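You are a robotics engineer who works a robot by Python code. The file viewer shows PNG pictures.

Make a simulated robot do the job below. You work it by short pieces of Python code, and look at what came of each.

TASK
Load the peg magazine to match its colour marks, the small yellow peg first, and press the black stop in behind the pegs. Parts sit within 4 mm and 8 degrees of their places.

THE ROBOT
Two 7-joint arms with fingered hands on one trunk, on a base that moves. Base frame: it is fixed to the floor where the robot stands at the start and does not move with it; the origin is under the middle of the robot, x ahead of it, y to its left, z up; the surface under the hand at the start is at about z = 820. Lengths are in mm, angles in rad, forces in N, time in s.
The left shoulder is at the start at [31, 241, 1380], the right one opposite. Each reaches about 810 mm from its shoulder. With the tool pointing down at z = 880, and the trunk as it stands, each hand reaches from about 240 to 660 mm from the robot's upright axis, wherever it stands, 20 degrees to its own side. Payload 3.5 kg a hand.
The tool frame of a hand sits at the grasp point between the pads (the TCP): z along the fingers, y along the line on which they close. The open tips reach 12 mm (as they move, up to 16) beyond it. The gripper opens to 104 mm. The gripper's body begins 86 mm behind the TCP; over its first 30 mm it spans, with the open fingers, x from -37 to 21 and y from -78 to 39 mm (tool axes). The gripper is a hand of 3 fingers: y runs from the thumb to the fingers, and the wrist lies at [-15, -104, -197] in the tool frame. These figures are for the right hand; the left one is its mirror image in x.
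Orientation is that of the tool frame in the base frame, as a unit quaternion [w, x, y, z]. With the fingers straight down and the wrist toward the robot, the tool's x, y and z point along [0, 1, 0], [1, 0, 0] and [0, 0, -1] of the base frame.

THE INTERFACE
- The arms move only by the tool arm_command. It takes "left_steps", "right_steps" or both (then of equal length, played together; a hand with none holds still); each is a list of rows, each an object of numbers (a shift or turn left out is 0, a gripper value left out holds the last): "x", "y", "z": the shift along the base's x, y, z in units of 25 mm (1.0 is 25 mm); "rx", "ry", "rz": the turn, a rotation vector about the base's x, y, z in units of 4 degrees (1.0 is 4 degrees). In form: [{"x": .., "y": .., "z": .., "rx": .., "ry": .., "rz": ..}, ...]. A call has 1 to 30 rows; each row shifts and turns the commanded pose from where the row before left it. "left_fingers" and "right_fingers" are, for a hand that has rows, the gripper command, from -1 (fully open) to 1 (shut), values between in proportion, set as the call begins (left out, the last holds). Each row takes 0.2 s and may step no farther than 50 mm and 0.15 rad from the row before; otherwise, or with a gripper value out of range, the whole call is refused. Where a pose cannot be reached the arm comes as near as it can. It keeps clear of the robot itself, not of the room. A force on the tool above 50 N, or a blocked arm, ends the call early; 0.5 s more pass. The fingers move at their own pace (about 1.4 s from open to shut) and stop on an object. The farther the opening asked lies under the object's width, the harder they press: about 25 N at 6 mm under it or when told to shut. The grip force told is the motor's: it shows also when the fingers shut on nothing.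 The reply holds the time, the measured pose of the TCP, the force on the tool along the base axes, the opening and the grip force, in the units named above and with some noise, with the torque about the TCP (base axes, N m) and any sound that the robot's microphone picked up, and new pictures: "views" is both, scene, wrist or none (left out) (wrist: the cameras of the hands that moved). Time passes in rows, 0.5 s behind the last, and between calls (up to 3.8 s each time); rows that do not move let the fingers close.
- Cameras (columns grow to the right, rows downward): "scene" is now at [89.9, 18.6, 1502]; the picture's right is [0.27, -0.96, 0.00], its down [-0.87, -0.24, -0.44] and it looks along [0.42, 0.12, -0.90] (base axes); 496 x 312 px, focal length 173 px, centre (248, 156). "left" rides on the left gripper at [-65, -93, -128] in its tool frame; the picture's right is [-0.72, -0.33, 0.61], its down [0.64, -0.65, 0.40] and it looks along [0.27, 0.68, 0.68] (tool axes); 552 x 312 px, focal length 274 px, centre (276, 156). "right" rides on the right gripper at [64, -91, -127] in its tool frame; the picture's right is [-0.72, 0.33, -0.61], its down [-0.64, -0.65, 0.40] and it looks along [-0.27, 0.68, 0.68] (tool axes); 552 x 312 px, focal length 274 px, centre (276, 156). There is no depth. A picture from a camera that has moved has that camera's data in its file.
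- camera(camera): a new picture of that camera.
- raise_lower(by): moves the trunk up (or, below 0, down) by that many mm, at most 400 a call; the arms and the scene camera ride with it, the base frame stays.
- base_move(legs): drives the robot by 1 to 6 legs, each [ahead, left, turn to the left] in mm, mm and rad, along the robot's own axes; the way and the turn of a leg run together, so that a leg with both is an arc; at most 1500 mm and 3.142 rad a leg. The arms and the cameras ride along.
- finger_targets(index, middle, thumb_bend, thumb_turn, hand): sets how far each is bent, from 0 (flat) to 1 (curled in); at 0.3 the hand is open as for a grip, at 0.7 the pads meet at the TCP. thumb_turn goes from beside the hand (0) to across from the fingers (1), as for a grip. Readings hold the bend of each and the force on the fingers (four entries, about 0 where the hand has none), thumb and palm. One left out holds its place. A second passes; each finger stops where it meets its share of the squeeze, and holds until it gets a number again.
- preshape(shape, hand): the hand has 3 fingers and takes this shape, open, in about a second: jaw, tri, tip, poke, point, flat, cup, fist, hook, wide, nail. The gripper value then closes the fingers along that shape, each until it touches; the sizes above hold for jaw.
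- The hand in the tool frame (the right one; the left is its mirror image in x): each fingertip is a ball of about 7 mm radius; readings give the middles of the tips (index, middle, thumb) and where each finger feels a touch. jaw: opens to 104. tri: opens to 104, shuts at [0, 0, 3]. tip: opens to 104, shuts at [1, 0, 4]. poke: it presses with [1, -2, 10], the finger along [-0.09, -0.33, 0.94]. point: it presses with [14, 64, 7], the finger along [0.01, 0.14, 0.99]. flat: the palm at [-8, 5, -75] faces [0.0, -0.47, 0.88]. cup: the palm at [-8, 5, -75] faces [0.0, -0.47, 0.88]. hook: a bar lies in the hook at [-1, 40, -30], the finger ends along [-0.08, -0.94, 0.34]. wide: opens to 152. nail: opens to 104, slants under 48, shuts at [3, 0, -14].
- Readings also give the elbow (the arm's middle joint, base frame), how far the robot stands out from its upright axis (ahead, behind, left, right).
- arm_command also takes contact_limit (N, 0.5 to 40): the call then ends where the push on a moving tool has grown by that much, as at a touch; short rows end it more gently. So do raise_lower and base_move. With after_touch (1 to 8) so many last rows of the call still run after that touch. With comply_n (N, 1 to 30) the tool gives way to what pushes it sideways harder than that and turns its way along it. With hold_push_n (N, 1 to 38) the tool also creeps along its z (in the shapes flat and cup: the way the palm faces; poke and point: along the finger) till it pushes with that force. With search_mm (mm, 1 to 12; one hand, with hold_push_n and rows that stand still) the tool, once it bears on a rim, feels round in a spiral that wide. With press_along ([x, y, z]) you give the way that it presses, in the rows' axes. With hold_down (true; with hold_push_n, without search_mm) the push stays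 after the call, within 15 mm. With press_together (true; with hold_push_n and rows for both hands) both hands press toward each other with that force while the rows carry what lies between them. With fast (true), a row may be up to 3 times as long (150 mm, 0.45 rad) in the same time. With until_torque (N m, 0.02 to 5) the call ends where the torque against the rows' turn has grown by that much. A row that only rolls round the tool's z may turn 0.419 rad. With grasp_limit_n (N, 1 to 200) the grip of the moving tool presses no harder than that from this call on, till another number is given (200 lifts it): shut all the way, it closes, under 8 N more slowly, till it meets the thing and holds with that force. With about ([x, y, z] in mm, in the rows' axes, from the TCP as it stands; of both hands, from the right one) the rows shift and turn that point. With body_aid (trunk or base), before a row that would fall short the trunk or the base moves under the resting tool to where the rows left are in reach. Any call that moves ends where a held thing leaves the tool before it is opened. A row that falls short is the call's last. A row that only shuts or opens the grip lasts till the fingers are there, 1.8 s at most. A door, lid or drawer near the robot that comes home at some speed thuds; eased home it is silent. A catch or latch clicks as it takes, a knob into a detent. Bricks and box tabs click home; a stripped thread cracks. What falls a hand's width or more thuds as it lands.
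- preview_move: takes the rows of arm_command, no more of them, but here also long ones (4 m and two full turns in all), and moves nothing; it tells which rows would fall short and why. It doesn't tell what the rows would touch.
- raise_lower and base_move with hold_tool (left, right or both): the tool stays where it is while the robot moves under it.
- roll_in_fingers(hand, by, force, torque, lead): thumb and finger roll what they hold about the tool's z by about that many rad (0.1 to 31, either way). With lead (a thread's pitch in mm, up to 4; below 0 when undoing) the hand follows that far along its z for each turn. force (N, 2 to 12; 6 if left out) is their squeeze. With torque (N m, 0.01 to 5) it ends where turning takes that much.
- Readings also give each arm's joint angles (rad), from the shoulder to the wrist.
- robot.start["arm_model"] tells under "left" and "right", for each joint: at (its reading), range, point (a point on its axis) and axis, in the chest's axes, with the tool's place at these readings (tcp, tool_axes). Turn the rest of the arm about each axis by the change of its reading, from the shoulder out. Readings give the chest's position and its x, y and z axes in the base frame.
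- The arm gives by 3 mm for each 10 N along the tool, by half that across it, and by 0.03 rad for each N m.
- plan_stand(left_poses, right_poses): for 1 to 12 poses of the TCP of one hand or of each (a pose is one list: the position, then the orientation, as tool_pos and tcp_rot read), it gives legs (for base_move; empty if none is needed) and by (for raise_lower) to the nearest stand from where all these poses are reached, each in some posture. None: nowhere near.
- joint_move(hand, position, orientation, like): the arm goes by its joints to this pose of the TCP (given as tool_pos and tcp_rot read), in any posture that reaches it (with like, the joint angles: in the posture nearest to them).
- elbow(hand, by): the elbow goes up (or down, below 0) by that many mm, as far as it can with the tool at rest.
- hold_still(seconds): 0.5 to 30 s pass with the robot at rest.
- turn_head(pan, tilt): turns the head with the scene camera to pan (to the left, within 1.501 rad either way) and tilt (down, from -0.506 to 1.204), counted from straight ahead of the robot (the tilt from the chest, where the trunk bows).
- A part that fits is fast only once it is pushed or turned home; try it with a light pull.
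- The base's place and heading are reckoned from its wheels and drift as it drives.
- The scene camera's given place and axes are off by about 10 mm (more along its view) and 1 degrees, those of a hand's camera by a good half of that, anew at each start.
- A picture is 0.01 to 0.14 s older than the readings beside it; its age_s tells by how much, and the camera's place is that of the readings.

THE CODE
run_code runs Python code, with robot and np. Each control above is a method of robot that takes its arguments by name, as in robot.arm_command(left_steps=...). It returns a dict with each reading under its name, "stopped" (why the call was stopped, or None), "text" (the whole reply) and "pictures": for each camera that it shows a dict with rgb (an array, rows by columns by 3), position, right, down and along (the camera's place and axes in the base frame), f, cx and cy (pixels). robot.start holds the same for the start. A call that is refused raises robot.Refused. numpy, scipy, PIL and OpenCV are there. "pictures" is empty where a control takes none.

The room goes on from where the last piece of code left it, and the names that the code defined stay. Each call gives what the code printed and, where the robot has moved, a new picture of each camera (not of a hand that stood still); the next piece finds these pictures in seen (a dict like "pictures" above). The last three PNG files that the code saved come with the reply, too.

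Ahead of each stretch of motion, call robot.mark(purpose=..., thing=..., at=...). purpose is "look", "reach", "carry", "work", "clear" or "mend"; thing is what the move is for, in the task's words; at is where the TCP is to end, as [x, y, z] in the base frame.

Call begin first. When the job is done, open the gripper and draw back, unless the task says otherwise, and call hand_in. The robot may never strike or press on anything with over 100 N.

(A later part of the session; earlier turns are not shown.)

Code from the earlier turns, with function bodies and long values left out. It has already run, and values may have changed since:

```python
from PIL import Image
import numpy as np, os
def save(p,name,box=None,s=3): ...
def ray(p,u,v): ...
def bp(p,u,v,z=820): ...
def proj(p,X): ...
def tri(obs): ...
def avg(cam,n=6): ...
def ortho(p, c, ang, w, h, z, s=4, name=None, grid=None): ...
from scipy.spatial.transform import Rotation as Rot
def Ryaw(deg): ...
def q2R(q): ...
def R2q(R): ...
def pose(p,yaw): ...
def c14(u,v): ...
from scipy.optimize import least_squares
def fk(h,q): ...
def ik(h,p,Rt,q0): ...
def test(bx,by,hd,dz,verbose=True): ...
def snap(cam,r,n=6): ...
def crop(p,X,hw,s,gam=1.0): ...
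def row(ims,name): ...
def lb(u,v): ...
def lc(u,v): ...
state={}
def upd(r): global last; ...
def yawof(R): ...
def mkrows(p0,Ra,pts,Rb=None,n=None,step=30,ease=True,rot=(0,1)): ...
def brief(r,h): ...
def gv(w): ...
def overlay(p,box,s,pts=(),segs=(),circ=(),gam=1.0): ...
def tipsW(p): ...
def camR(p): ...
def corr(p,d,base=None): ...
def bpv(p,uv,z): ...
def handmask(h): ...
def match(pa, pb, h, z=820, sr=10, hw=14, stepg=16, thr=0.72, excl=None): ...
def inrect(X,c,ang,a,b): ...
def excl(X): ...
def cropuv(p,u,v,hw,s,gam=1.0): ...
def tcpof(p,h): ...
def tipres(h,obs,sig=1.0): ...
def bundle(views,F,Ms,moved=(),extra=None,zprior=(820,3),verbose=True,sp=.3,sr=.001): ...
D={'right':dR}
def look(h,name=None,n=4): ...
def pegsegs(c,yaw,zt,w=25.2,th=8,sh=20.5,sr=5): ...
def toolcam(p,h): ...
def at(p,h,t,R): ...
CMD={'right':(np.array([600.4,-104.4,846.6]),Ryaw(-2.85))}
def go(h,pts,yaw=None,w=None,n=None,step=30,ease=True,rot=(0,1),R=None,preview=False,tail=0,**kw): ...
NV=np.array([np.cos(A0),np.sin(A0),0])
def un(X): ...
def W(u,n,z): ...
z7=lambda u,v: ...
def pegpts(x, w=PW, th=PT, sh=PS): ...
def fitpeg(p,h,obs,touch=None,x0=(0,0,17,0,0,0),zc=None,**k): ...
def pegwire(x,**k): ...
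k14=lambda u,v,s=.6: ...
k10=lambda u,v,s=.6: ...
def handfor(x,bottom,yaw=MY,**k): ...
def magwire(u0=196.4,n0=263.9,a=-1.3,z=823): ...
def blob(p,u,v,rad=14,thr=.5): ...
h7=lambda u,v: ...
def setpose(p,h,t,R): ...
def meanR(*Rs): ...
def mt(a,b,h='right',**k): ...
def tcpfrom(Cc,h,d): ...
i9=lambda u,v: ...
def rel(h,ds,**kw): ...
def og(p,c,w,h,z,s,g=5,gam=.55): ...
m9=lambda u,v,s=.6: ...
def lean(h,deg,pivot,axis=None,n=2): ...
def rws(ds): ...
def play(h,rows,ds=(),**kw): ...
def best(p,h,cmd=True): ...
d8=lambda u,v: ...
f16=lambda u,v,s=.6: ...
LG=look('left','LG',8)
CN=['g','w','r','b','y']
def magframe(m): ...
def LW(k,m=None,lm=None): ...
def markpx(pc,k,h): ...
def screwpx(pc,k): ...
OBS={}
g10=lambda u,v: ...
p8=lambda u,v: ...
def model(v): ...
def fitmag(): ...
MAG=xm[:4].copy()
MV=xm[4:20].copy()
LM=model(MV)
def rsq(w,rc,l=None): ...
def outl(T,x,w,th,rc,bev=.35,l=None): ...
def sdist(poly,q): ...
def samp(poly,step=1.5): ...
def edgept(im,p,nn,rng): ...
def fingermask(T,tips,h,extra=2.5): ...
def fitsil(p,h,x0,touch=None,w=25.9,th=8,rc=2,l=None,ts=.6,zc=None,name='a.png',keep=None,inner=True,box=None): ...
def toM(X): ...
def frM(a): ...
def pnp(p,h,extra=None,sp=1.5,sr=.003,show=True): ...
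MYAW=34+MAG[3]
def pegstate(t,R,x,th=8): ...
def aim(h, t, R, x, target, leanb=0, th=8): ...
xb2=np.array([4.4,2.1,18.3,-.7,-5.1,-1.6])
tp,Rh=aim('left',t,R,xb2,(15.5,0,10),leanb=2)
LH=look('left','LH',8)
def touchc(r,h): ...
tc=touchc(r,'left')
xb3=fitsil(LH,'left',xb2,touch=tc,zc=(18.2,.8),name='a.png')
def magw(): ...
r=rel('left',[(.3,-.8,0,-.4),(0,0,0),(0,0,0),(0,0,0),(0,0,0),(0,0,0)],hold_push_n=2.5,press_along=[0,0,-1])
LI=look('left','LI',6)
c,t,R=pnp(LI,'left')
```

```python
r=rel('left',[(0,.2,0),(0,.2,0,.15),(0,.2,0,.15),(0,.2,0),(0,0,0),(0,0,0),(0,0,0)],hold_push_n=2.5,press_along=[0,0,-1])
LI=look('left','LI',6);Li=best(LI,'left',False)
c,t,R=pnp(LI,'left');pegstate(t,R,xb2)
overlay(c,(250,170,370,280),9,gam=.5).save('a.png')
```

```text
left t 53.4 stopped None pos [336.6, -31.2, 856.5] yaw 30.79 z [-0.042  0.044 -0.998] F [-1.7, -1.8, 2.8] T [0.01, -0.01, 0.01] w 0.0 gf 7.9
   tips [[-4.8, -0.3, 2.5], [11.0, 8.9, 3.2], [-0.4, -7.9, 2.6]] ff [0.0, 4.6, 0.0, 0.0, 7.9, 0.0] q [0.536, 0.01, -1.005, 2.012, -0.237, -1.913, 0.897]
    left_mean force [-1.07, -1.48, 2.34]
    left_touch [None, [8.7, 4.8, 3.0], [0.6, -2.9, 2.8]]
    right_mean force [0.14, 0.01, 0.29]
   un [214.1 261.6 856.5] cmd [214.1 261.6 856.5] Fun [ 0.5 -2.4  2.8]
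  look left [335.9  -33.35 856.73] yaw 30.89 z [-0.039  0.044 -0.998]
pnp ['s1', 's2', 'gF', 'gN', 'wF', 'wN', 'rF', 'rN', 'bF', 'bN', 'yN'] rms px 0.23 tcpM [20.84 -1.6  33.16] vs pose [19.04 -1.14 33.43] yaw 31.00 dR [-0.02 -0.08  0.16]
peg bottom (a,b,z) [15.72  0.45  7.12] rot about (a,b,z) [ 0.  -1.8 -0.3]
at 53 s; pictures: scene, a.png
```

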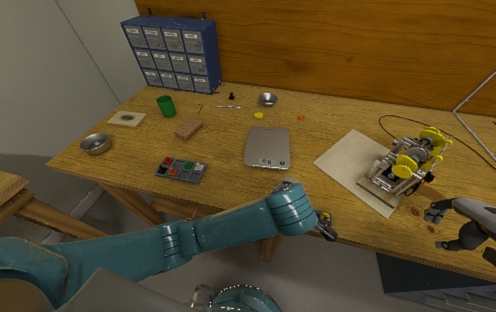

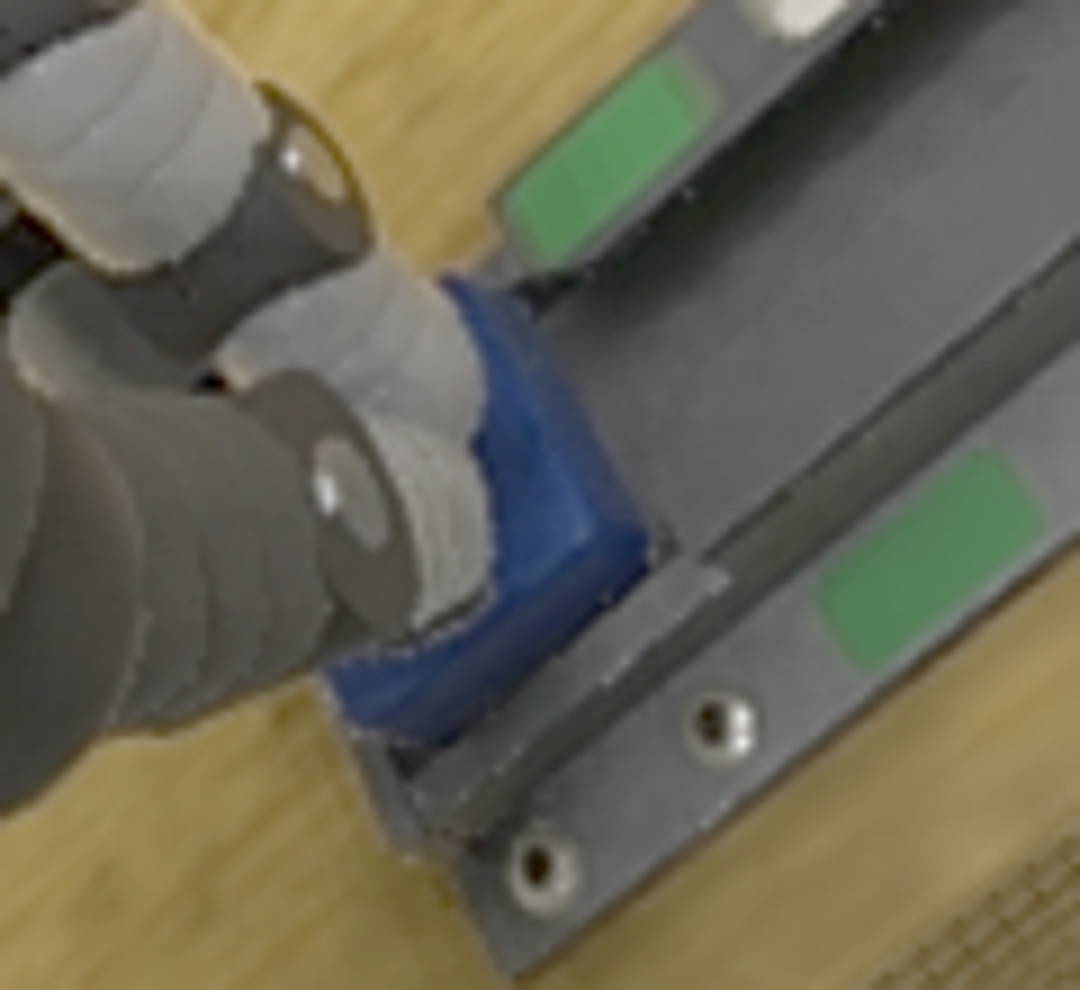

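```python
LI=look('left','LI',14);Li=best(LI,'left',False)
c,t,R=pnp(LI,'left')
def ogM(c,z,a0=15,w=50,h=44,s=20,gam=.45):
    X=frM((a0,0,z));im=ortho(c,X,np.radians(MYAW),w,h,X[2],s,None,5);return Image.fromarray((255*(im/255.)**gam).astype(np.uint8))
ogM(c,MV[2]).save('b.png')
xb4=fitsil(LI,'left',xb2,touch=touchc(r,'left'),zc=(18.2,.8),name='a.png');pegstate(t,R,xb4)
```

```text
look left [335.9  -33.35 856.73] yaw 30.89 z [-0.039  0.044 -0.998]
pnp ['s1', 's2', 'gF', 'gN', 'wF', 'wN', 'rF', 'rN', 'bF', 'bN', 'yN'] rms px 0.23 tcpM [20.84 -1.61 33.17] vs pose [19.04 -1.14 33.43] yaw 31.00 dR [-0.03 -0.09  0.16]
peg [ 4.8  0.2 17.6  0.4 -7.1 -0.4] sd [0.2 0.3 0.6 1.5 1.3 0.8] n 45 18 rms 0.38 tail [-0.8 -0.7] bottom [ 3.8  0.2 25.6]
peg bottom (a,b,z) [15.56 -1.58  7.87] rot about (a,b,z) [-1.2 -3.8 -1.5]
at 53 s; pictures: b.png, a.png
```

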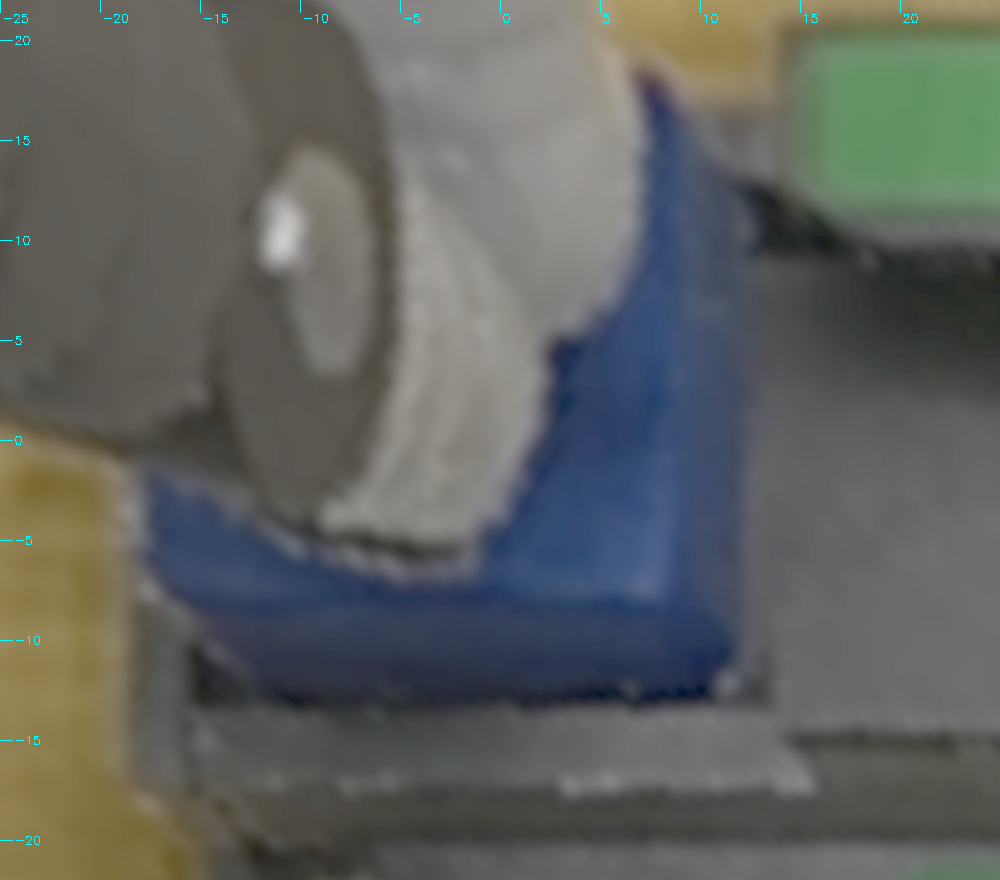

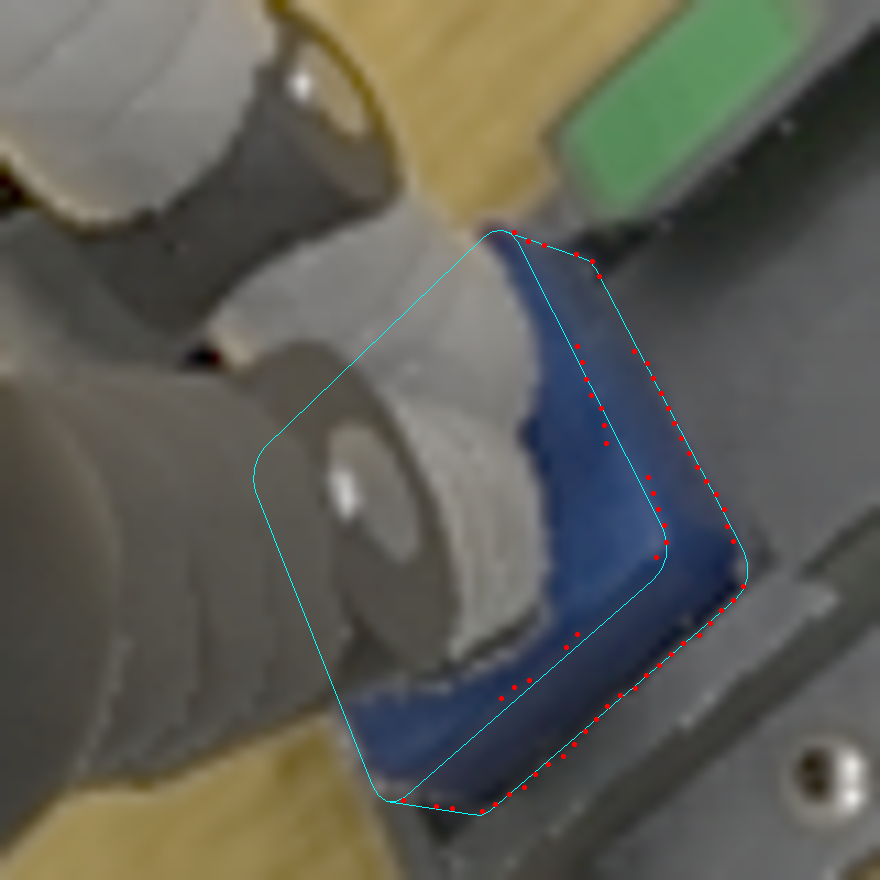

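```python
r=rel('left',[(0,0,0,.6),(0,-.1,0,.6),(0,-.1,0,.6),(0,0,0,.3),(0,0,0),(0,0,0),(0,0,0)],hold_push_n=2.5,press_along=[0,0,-1])
LI=look('left','LI',8);Li=best(LI,'left',False)
c,t,R=pnp(LI,'left');pegstate(t,R,xb2)
row([overlay(c,(250,170,370,280),7,gam=.5),ogM(c,MV[2],s=16)],'a.png')
```

```text
left t 54.9 stopped None pos [336.4, -31.4, 856.3] yaw 32.89 z [-0.044  0.044 -0.998] F [-0.8, -0.7, 2.8] T [-0.01, 0.01, -0.01] w 0.0 gf 7.8
   tips [[-4.8, -0.3, 2.5], [11.0, 8.9, 3.2], [-0.4, -7.9, 2.6]] ff [0.1, 4.7, 0.0, 0.0, 7.5, 0.0] q [0.532, -0.003, -1.007, 2.002, -0.262, -1.93, 0.92]
    left_mean force [-1.17, -1.04, 2.49]
    left_touch [None, [8.7, 6.2, 3.0], [0.6, -3.4, 3.3]]
    right_mean force [-0.32, 0.12, 0.1]
   un [214.1 261.3 856.3] cmd [214.1 261.3 856.3] Fun [ 0.1 -1.1  2.8]
  look left [336.68 -33.57 856.48] yaw 33.04 z [-0.042  0.043 -0.998]
pnp ['s1', 's2', 'gF', 'gN', 'wF', 'wN', 'rF', 'rN', 'bF', 'bN', 'yN'] rms px 0.22 tcpM [21.06 -1.79 32.99] vs pose [19.38 -1.01 33.2 ] yaw 33.17 dR [-0.03 -0.12  0.21]
peg bottom (a,b,z) [15.84  0.06  6.95] rot about (a,b,z) [ 0.  -1.7  1.9]
at 55 s; pictures: scene, a.png
```

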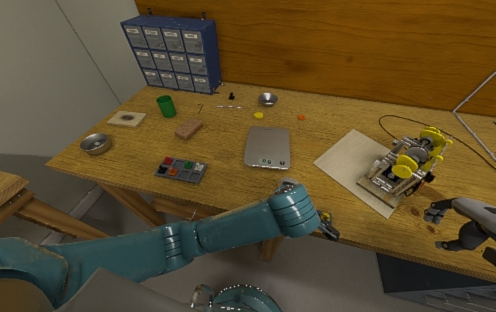

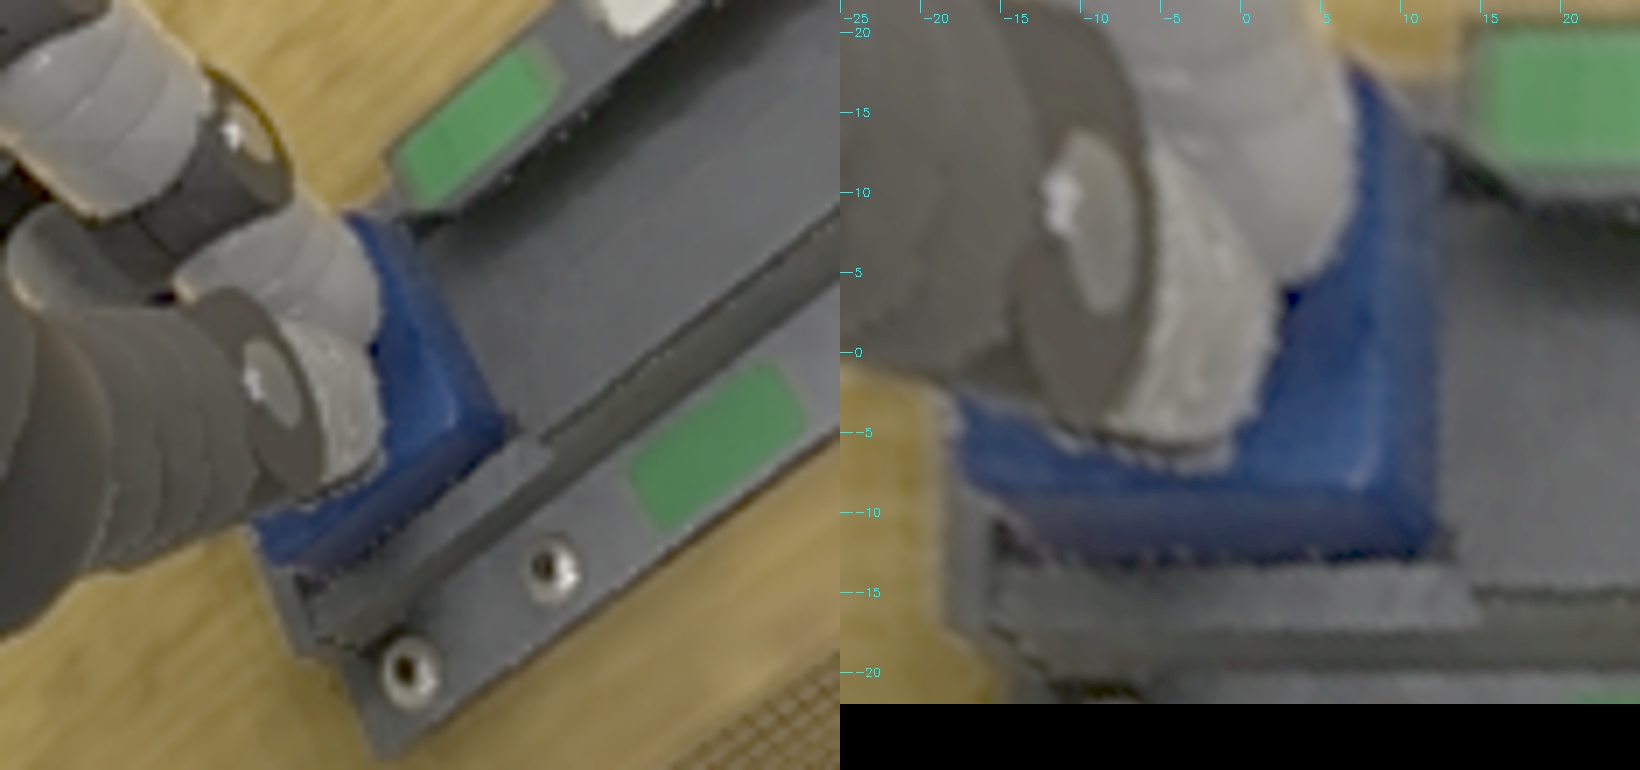

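```python
robot.mark(purpose="mend",thing="blue peg",at=[float(v) for v in (tp+W(0,-.8,-10)).round()])
r=rel('left',[(0,0,2.2,-1.0)])
LI=look('left','LI',8);Li=best(LI,'left',False)
c,t,R=pnp(LI,'left');pegstate(t,R,xb2)
xb4=fitsil(LI,'left',xb2,touch=touchc(r,'left'),zc=(18.2,.8),name='b.png');pegstate(t,R,xb4)
row([overlay(c,(250,170,370,280),7,gam=.5),ogM(c,MV[2],s=16)],'a.png')
```

```text
left t 55.5 stopped None pos [336.9, -31.7, 858.2] yaw 32.48 z [-0.042  0.044 -0.998] F [-0.5, -0.1, -0.4] T [0.0, 0.02, 0.0] w 0.0 gf 5.5
   tips [[-6.0, 0.1, 3.4], [11.4, 9.9, 3.9], [-0.4, -7.9, 2.6]] ff [0.0, 4.8, 0.0, 0.0, 5.7, 0.0] q [0.536, -0.002, -1.005, 2.007, -0.257, -1.93, 0.911]
    left_touch [None, [9.4, 6.0, 2.4], [0.8, -2.8, 2.3]]
   un [214.7 261.6 858.2] cmd [214.1 261.3 858.5] Fun [-0.2 -0.5 -0.4]
  look left [337.01 -32.77 858.4 ] yaw 32.48 z [-0.04   0.045 -0.998]
pnp ['s1', 's2', 'gF', 'gN', 'wF', 'wN', 'rF', 'rN', 'bF', 'bN', 'yN'] rms px 0.19 tcpM [20.58 -1.   34.63] vs pose [19.39 -0.53 35.11] yaw 32.66 dR [-0.02 -0.09  0.18]
peg bottom (a,b,z) [15.38  0.94  8.6 ] rot about (a,b,z) [ 0.1 -1.8  1.4]
peg [ 4.8  0.9 17.7  1.9 -2.7 -0.6] sd [0.2 0.3 0.6 1.5 1.3 0.8] n 42 19 rms 0.42 tail [-0.7 -0.6] bottom [ 4.4  0.7 25.7]
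peg bottom (a,b,z) [14.65 -0.58  9.22] rot about (a,b,z) [-2.5  0.6  0.4]
at 56 s; pictures: scene, b.png, a.png
```

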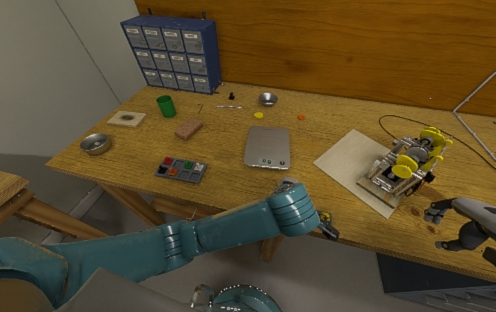

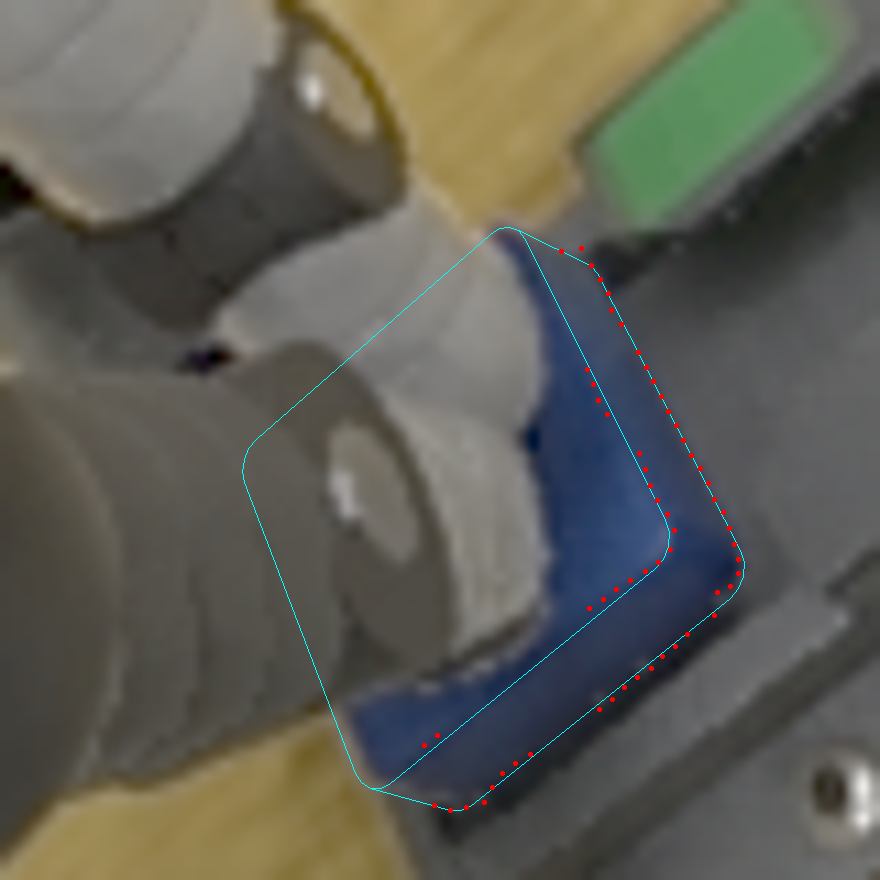

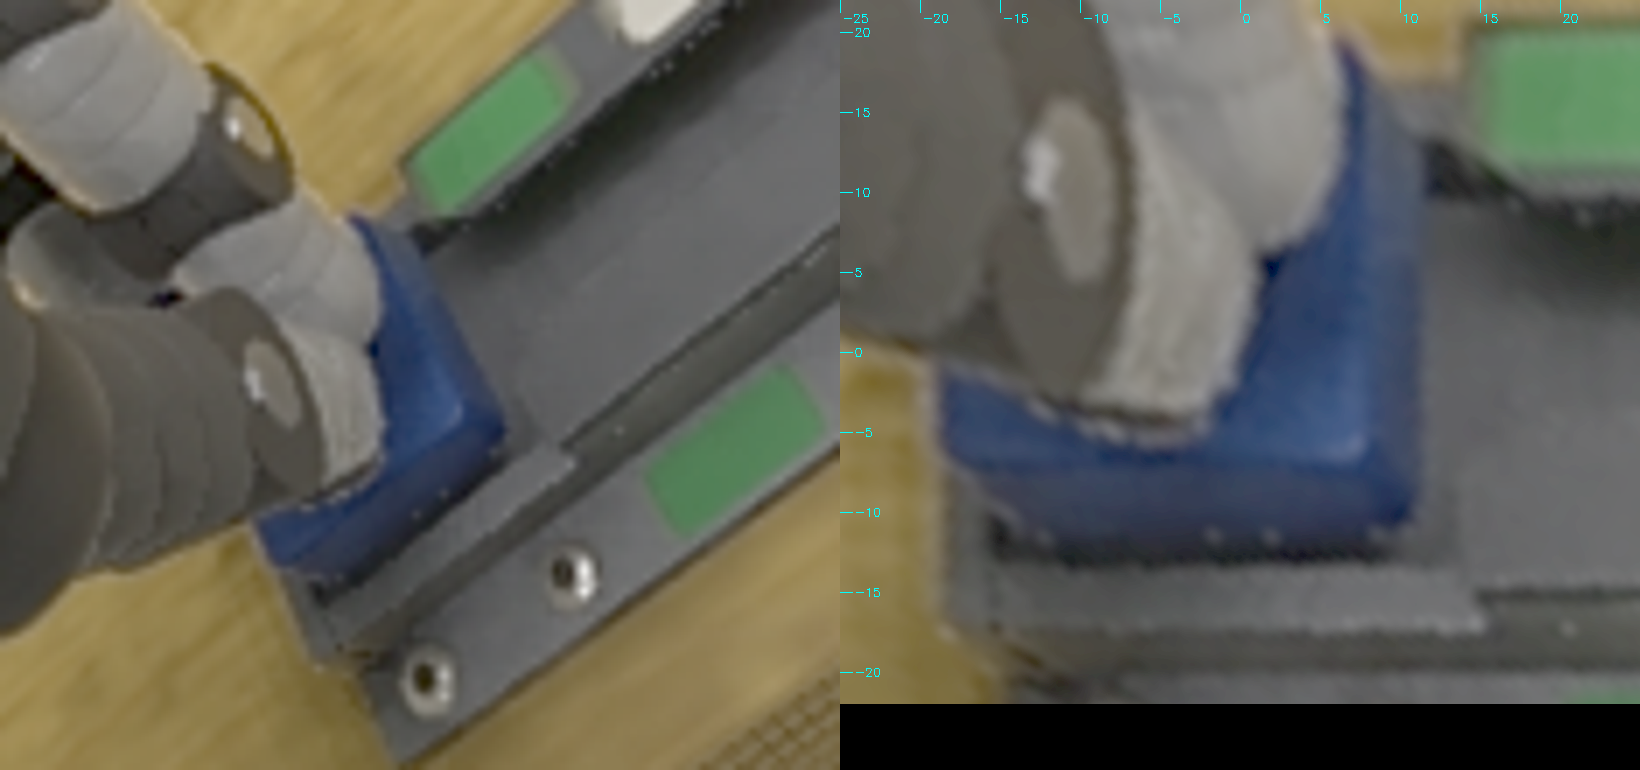

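```python
robot.mark(purpose="carry",thing="blue peg",at=[float(v) for v in (tp+W(0,-.8,-10)).round()])
r=rel('left',[(0.2,.5,0),(0,0,0),(0,0,0),(0,0,0),(0,0,0)],hold_push_n=3,press_along=[0,0,-1])
LI=look('left','LI',8);Li=best(LI,'left',False)
c,t,R=pnp(LI,'left');pegstate(t,R,xb4)
row([overlay(c,(250,170,370,280),7,gam=.5),ogM(c,MV[2],s=16)],'a.png')
```

```text
left t 56.7 stopped None pos [337.2, -31.5, 857.0] yaw 32.48 z [-0.042  0.044 -0.998] F [-2.4, -1.4, 4.4] T [0.03, 0.03, 0.0] w 0.0 gf 7.7
   tips [[-6.0, 0.1, 3.4], [11.4, 9.9, 3.9], [-0.4, -7.9, 2.6]] ff [0.1, 5.4, 0.0, 0.0, 8.1, 0.0] q [0.534, 0.0, -1.005, 2.005, -0.257, -1.927, 0.913]
    left_mean force [-1.23, -0.42, 2.99]
    left_touch [None, [7.9, 5.6, 2.8], [2.0, -3.7, 2.7]]
    right_mean force [-0.09, 0.2, -0.14]
   un [214.7 261.9 857. ] cmd [214.7 261.9 857. ] Fun [-0.2 -2.8  4.4]
  look left [336.42 -33.12 858.11] yaw 32.51 z [-0.041  0.044 -0.998]
pnp ['s1', 's2', 'gF', 'gN', 'wF', 'wN', 'rF', 'rN', 'bF', 'bN', 'yN'] rms px 0.19 tcpM [20.79 -1.42 33.45] vs pose [19.38 -0.69 34.37] yaw 32.68 dR [-0.04 -0.1   0.19]
peg bottom (a,b,z) [14.88 -1.02  8.03] rot about (a,b,z) [-2.6  0.6  0.5]
at 57 s; pictures: scene, a.png
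```

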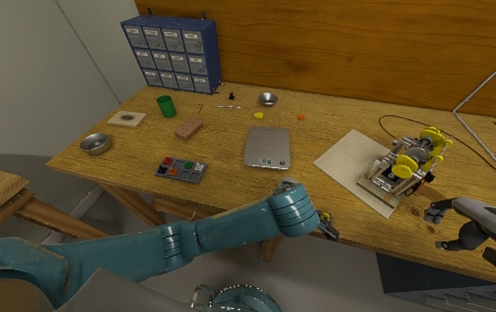

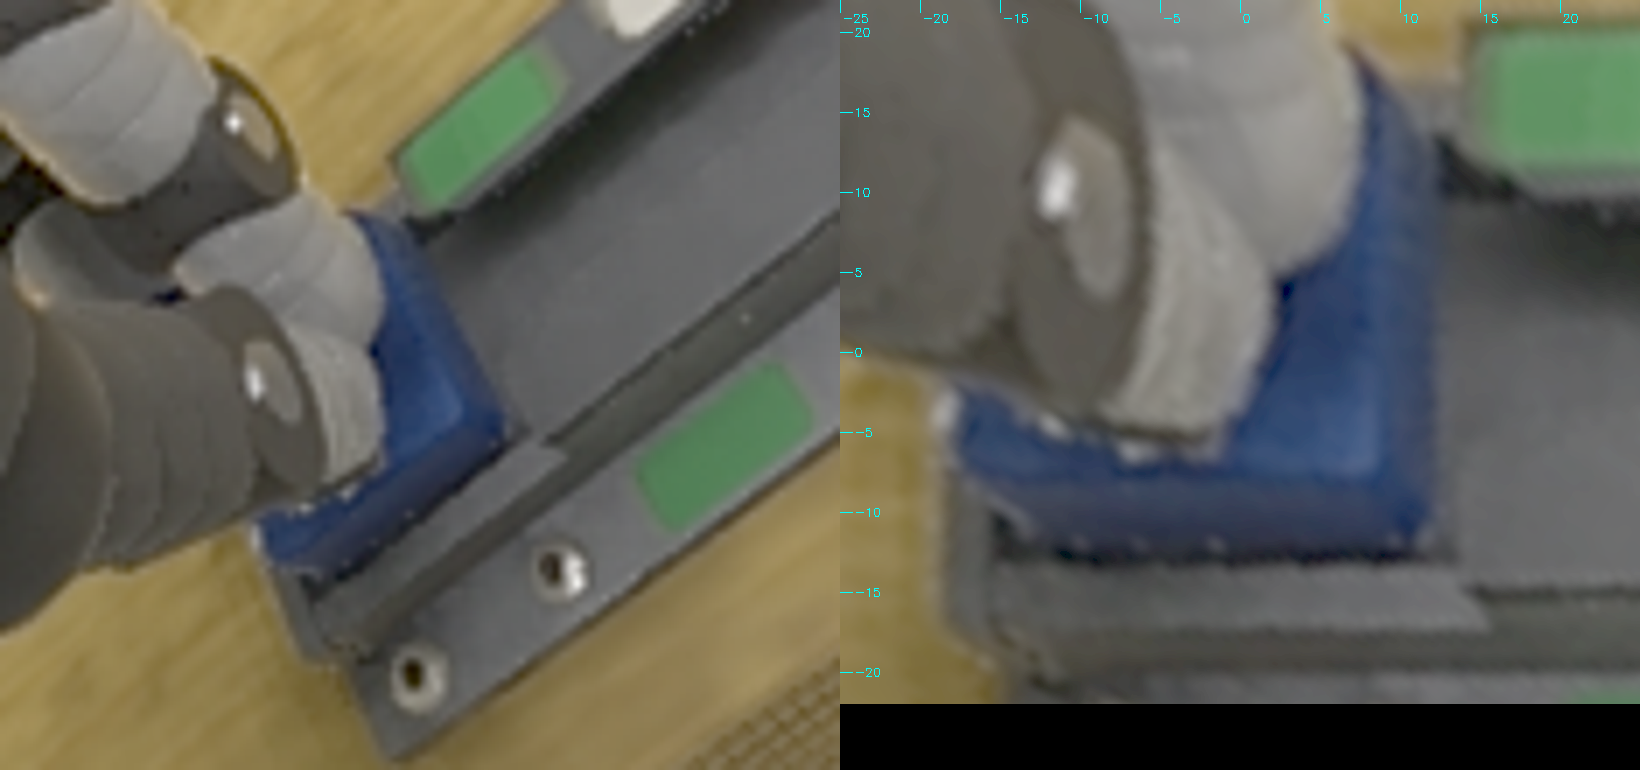

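```python
E1,E2=magframe(MAG)[1].T[:2]
off=CMD['left'][0]-t
sav=CMD['left']
rows=lean('left',6,frM((15,13,6.7))+off,axis=E1,n=3)
print(robot.preview_move(left_steps=rows+rws([(0,-2,-6)]))['text'])
r=play('left',rows,[(0,-.55,0)]*4+[(0,0,0)]*3,hold_push_n=2.5,press_along=[0,0,-1])
LI=look('left','LI',8);Li=best(LI,'left',False)
c,t,R=pnp(LI,'left');pegstate(t,R,xb4)
row([overlay(c,(250,170,370,280),7,gam=.5),ogM(c,MV[2],s=16)],'a.png')
```

```text
every row is in reach
left fingertips at the last pose, as now bent (base frame): [[336.0, -39.0, 844.0], [336.0, -19.0, 845.0], [326.0, -38.0, 844.0]]
left t 59.0 stopped None pos [333.5, -33.6, 851.4] yaw 32.08 z [ 0.05   0.103 -0.993] F [1.5, 0.6, 2.9] T [0.0, -0.03, -0.01] w 0.0 gf 6.9
   tips [[-4.7, 0.2, 2.9], [11.4, 9.9, 3.9], [-0.4, -7.9, 2.6]] ff [0.0, 6.4, 0.1, 0.0, 5.5, 0.0] q [0.501, 0.044, -1.091, 2.039, -0.368, -1.868, 0.963]
    left_mean force [0.46, 0.57, 0.48]
    left_touch [None, [7.2, 6.1, 3.8], [1.1, -2.7, 2.5]]
    right_mean force [-0.06, -0.03, -0.17]
   un [214.3 257.7 851.4] cmd [214.3 257.7 851.4] Fun [0.3 1.6 2.9] mean [-0.2  0.7  0.5]
  look left [331.48 -34.36 852.53] yaw 32.28 z [ 0.05   0.103 -0.993]
pnp ['s1', 's2', 'gF', 'gN', 'wF', 'wN', 'rN', 'bF', 'bN', 'yN'] rms px 0.19 tcpM [20.41 -5.6  28.31] vs pose [18.43 -5.22 28.78] yaw 32.35 dR [-0.04 -0.12  0.16]
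peg bottom (a,b,z) [14.5  -2.42  3.09] rot about (a,b,z) [3.6 0.6 0.2]
at 59 s; pictures: scene, left, a.png
```

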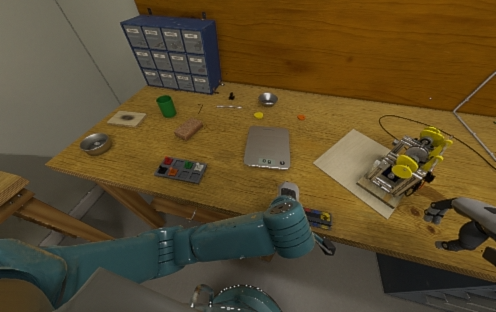

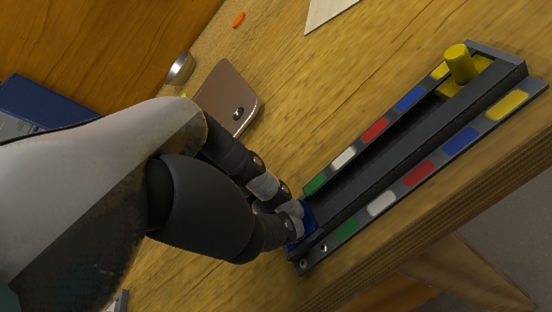

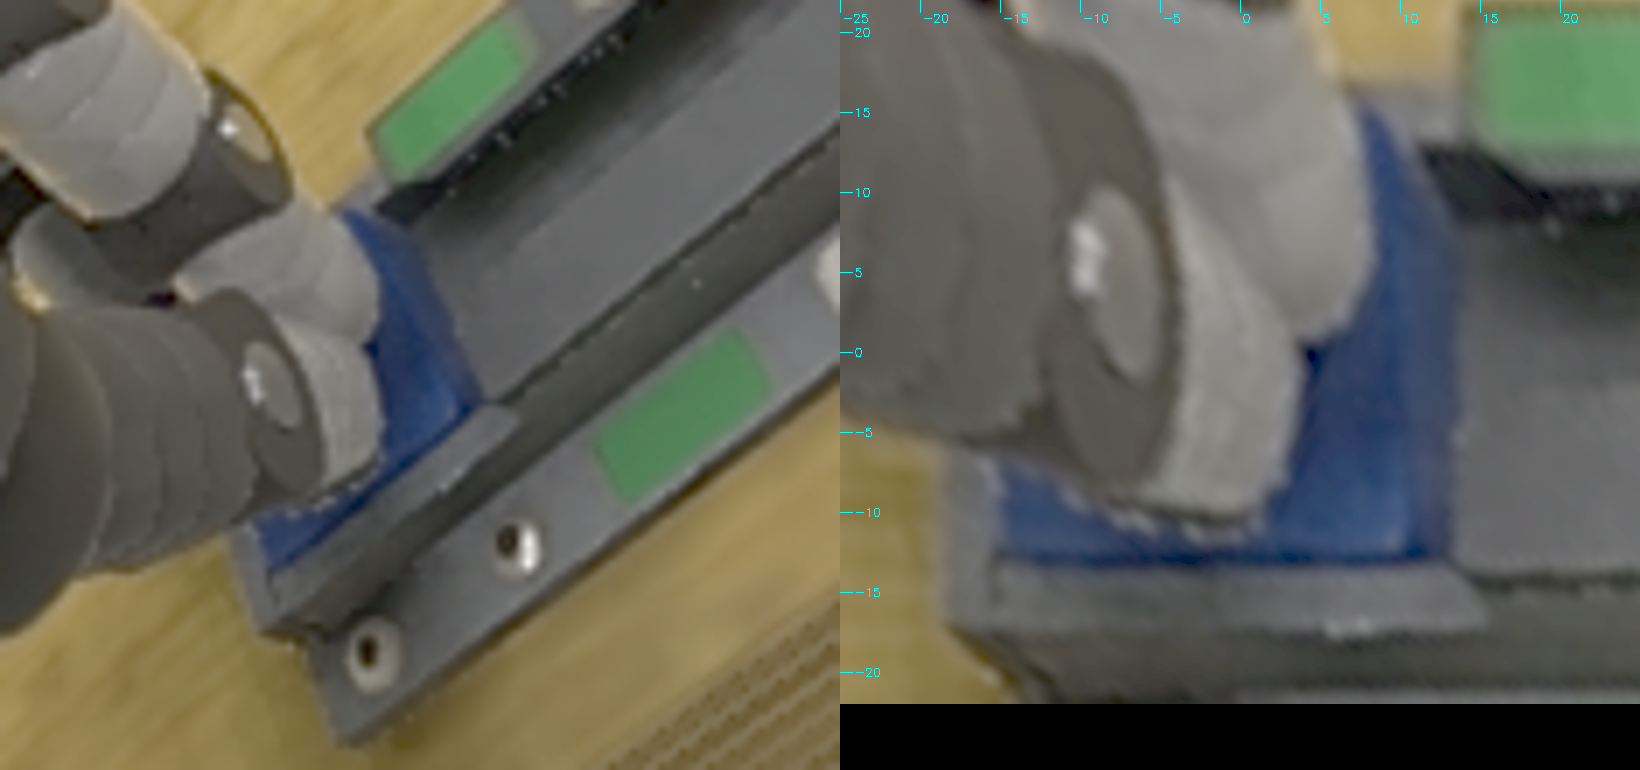

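```python
off=CMD['left'][0]-t
rows=lean('left',-4.5,frM((15,-13,0))+off,axis=E1,n=3)
for i in range(3):
    for k,v in zip('xyz',W(0,.6,0)/25): rows[i][k]+=float(v)
r=play('left',rows,[(0,0,0)]*3,hold_push_n=2.5,press_along=[0,0,-1])
LI=look('left','LI',8);Li=best(LI,'left',False)
c,t,R=pnp(LI,'left');pegstate(t,R,xb4)
def footM(a,b=0,z=0,w=25.9,th=8): 
    s=rsq(w,2);s=np.r_[s,s[:1]];return [[frM(v+[a,b,z+th]) for v in s],[frM(v+[a,b,z]) for v in s]]
row([overlay(c,(260,180,350,270),9,gam=.5),overlay(c,(260,180,350,270),9,segs=footM(15),gam=.5)],'a.png')
```

```text
left t 60.3 stopped None pos [335.2, -33.5, 850.2] yaw 32.17 z [-0.013  0.055 -0.998] F [-0.9, 0.8, 1.7] T [0.01, 0.0, 0.02] w 0.0 gf 8.3
   tips [[-5.7, -0.2, 3.6], [11.4, 9.9, 3.9], [0.5, -7.0, 3.1]] ff [0.0, 5.4, 0.1, 0.0, 7.4, 0.0] q [0.513, 0.017, -1.025, 2.012, -0.286, -1.89, 0.927]
    left_mean force [-0.12, -0.17, 2.13]
    left_touch [None, [8.2, 6.1, 4.2], [0.4, -3.1, 2.9]]
    right_mean force [0.16, -0.25, 0.09]
   un [215.2 259.2 850.2] cmd [215.2 259.2 850.2] Fun [-1.2 -0.3  1.7] mean [ 0.1 -0.2  2.1]
  look left [334.65 -33.42 851.29] yaw 32.29 z [-0.014  0.055 -0.998]
pnp ['s1', 's2', 'gF', 'gN', 'wF', 'wN', 'rF', 'rN', 'bF', 'bN', 'yN'] rms px 0.24 tcpM [20.67 -2.68 27.36] vs pose [19.32 -2.9  27.56] yaw 32.39 dR [-0.02 -0.08  0.16]
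peg bottom (a,b,z) [14.9  -1.5   1.94] rot about (a,b,z) [-0.9  0.3  0.2]
at 60 s; pictures: scene, left, a.png
```

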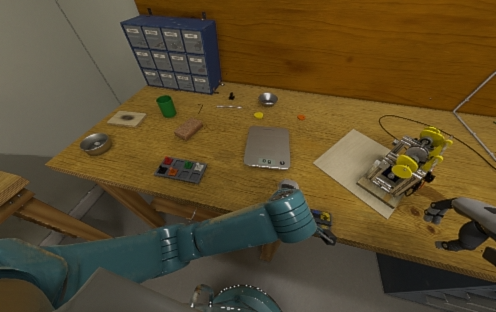

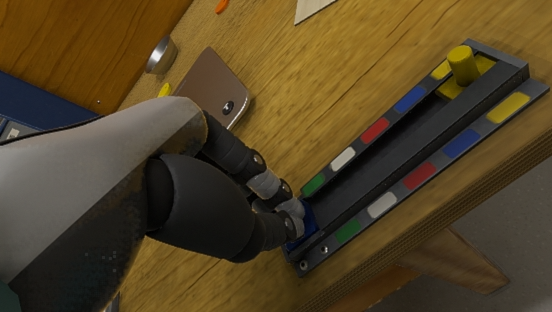

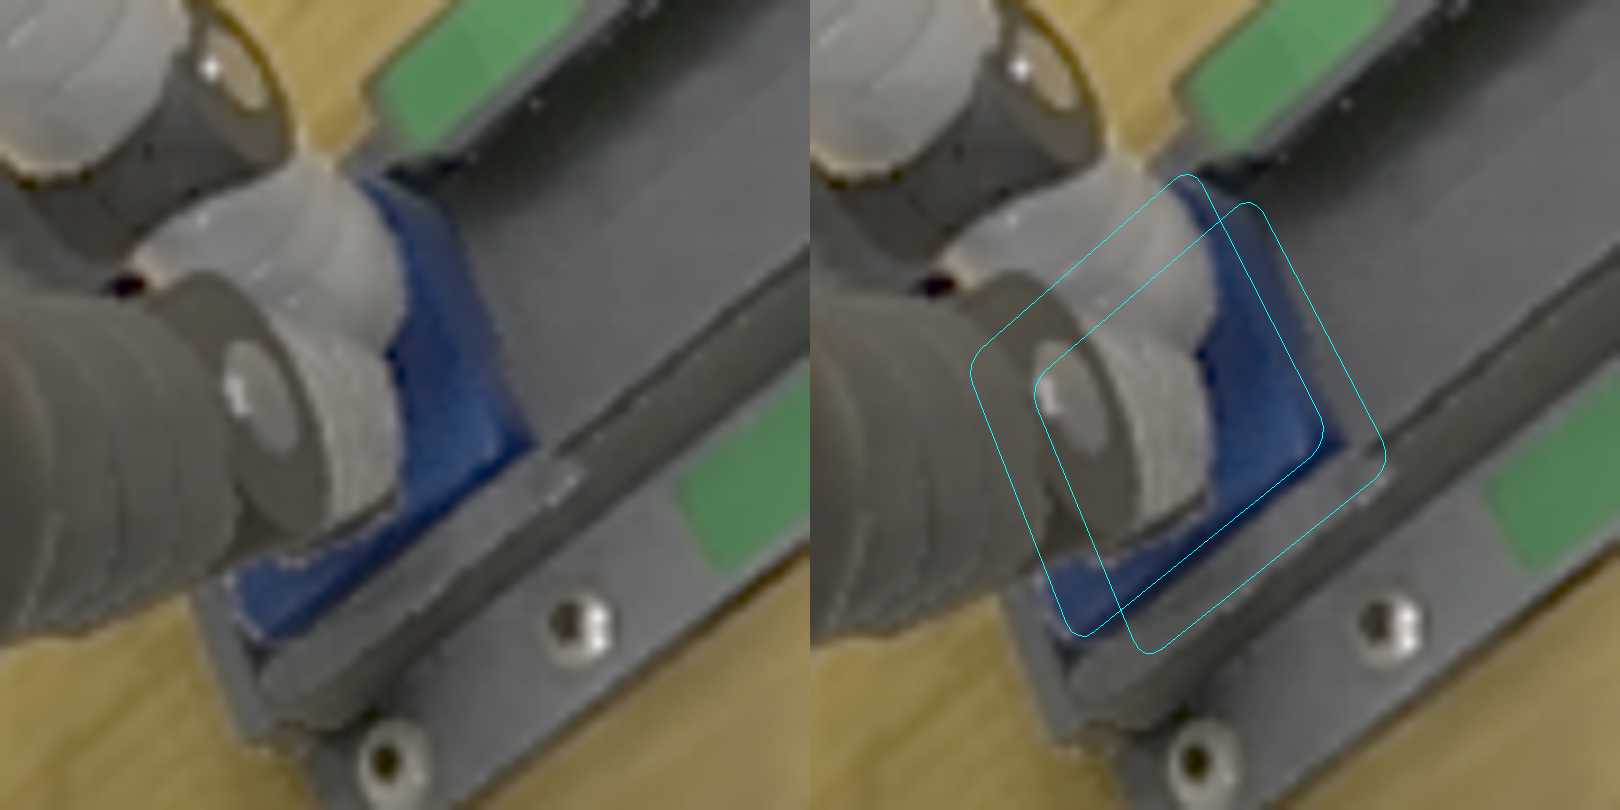

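```python
def mrows(ds): return [dict(zip('xyz',map(float,(magframe(MAG)[1]@np.array(d,float))/25))) for d in ds]
def addrows(a,b): return [{k:x.get(k,0)+y.get(k,0) for k in set(x)|set(y)} for x,y in zip(a,b)]
def slide(h,a_now,a_to,t,up=.7,back=4,limit=4.5,db=0):
    off=CMD[h][0]-t;dist=a_to-a_now
    pre=max(0,22.5-a_now);rows=mrows([(0,db,up)]+[(pre/3,0,0)]*3)
    rows+=addrows(lean(h,-back,frM((a_now,0,4))+off,axis=E2,n=2),mrows([(2,0,0)]*2))
    rest=dist-pre-4;ns=min(4,int(max(rest,0)//2));nf=int(np.ceil((rest-2*ns)/5))
    if nf>0: rows+=mrows([((rest-2*ns)/nf,0,0)]*nf)
    rows+=mrows([(2,0,0)]*ns)+[{},{}]
    p,R=CMD[h];end=p+E1*dist+E2*db+[0,0,up]
    r=robot.arm_command(**{h+'_steps':rows},contact_limit=limit);upd(r);brief(r,h)
    CMD[h]=(end,R) if r['stopped'] is None else state[h]
    print('   Fun',un(r[h+'_contact_force']).round(1),un(r[h+'_mean force']).round(1) if h+'_mean force' in r else None,len(rows));return r
robot.mark(purpose="work",thing="blue peg",at=[float(v) for v in (CMD['left'][0]+E1*105).round()])
r=slide('left',14.3,121.3,t,db=.3)
LJ=look('left','LJ',6);Lj=best(LJ,'left',False)
c,t,R=pnp(LJ,'left');pegstate(t,R,xb4)
overlay(c,(220,130,420,312),6,gam=.5).save('a.png')
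```

```text
left t 66.5 stopped None pos [393.6, -120.4, 852.1] yaw 32.26 z [ 0.02   0.003 -1.   ] F [-0.3, -0.8, -0.3] T [-0.03, -0.01, -0.02] w 0.0 gf 3.2
   tips [[-5.5, 1.0, 3.1], [11.4, 9.9, 3.9], [-0.1, -8.1, 2.9]] ff [0.1, 3.2, 0.0, 0.0, 3.7, 0.1] q [0.993, -0.117, -1.442, 1.677, 0.176, -1.833, 1.518]
    left_mean force [-0.01, -0.37, 0.58]
    left_touch [None, [7.5, 5.5, 3.5], [2.1, -3.6, 2.9]]
    right_mean force [0.13, 0.2, -0.15]
   Fun [ 0.5 -0.7 -0.3] [ 0.3 -0.2  0.6] 30
  look left [ 392.63 -119.89  851.47] yaw 32.43 z [ 0.019  0.005 -1.   ]
pnp ['gF', 'rN', 'yN'] rms px 0.08 tcpM [124.62  -1.72  27.1 ] vs pose [123.71  -1.12  28.6 ] yaw 32.36 dR [-0.05 -0.08  0.01]
peg bottom (a,b,z) [120.41  -0.55   1.37] rot about (a,b,z) [-0.9 -3.2  0. ]
at 67 s; pictures: scene, left, a.png
```

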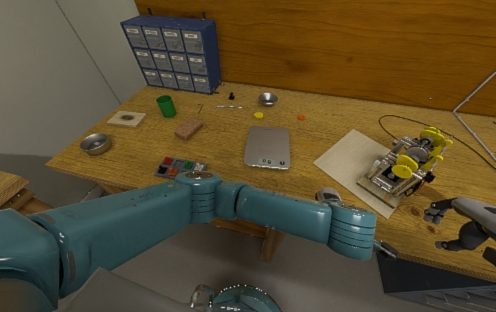

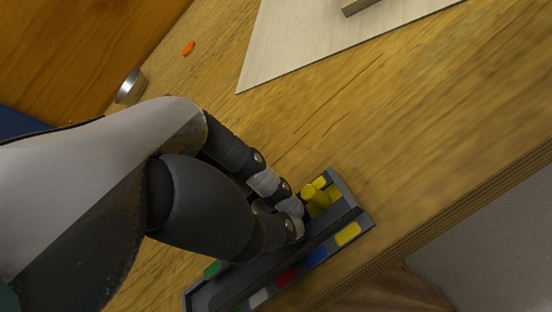

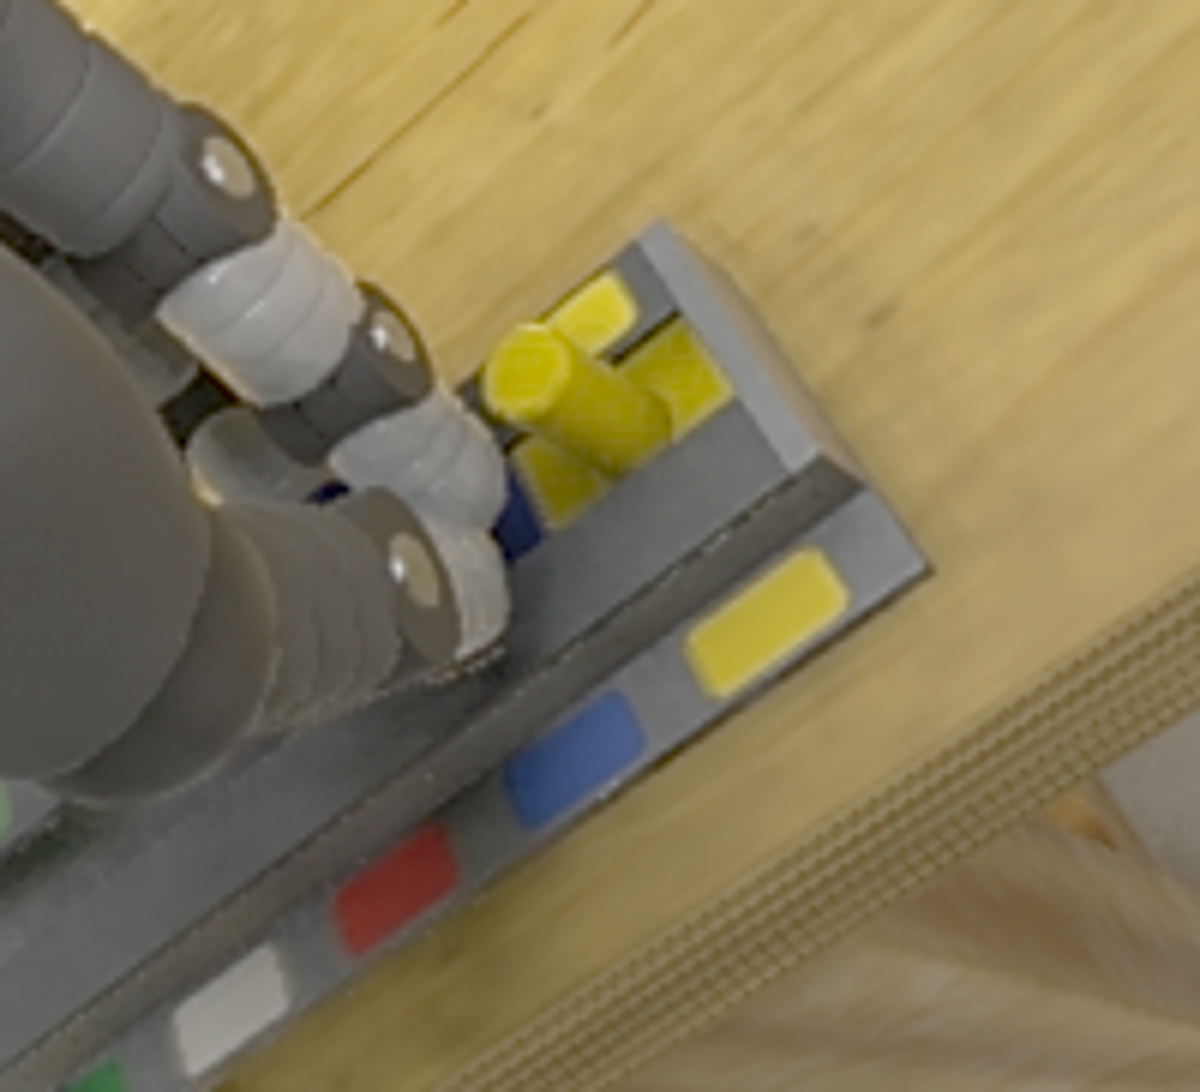

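```python
ogM(c,8,a0=130,w=70,h=60,s=12).save('a.png')
p0=CMD['left'][0]
gR=W(-209.8+1.3-.4,347.2-.3+.3,852.0)
path=[p0+W(0,0,16),p0+W(-14,2,40),W(200,285,905),W(-130,338,905),gR+W(6,0,36),gR+W(0,0,16),gR]
rows=[{}]*4+mkrows(*CMD['left'],path,Ryaw(34.3),n=21,rot=(.08,.8))
print(len(rows),max(25*np.linalg.norm([x.get(k,0) for k in 'xyz']) for x in rows))
print(robot.preview_move(left_steps=rows)['text'])
print(np.round(un(np.cumsum([[x.get(k,0)*25 for k in 'xyz'] for x in rows],0)+p0)[3:]))
```

```text
25 40.83307717759863
every row is in reach
left fingertips at the last pose, as now bent (base frame): [[176.0, 365.0, 849.0], [173.0, 384.0, 848.0], [165.0, 364.0, 849.0]]
[[ 321.  257.  851.]
 [ 321.  257.  868.]
 [ 313.  258.  886.]
 [ 299.  261.  894.]
 [ 280.  265.  898.]
 [ 254.  272.  902.]
 [ 222.  280.  904.]
 [ 189.  287.  905.]
 [ 154.  294.  905.]
 [ 116.  301.  905.]
 [  76.  308.  905.]
 [  36.  314.  905.]
 [  -4.  320.  905.]
 [ -42.  326.  905.]
 [ -78.  331.  905.]
 [-110.  335.  905.]
 [-140.  339.  905.]
 [-169.  343.  901.]
 [-192.  346.  895.]
 [-204.  347.  887.]
 [-209.  347.  869.]
 [-209.  347.  852.]]
at 67 s; pictures: scene, a.png
```

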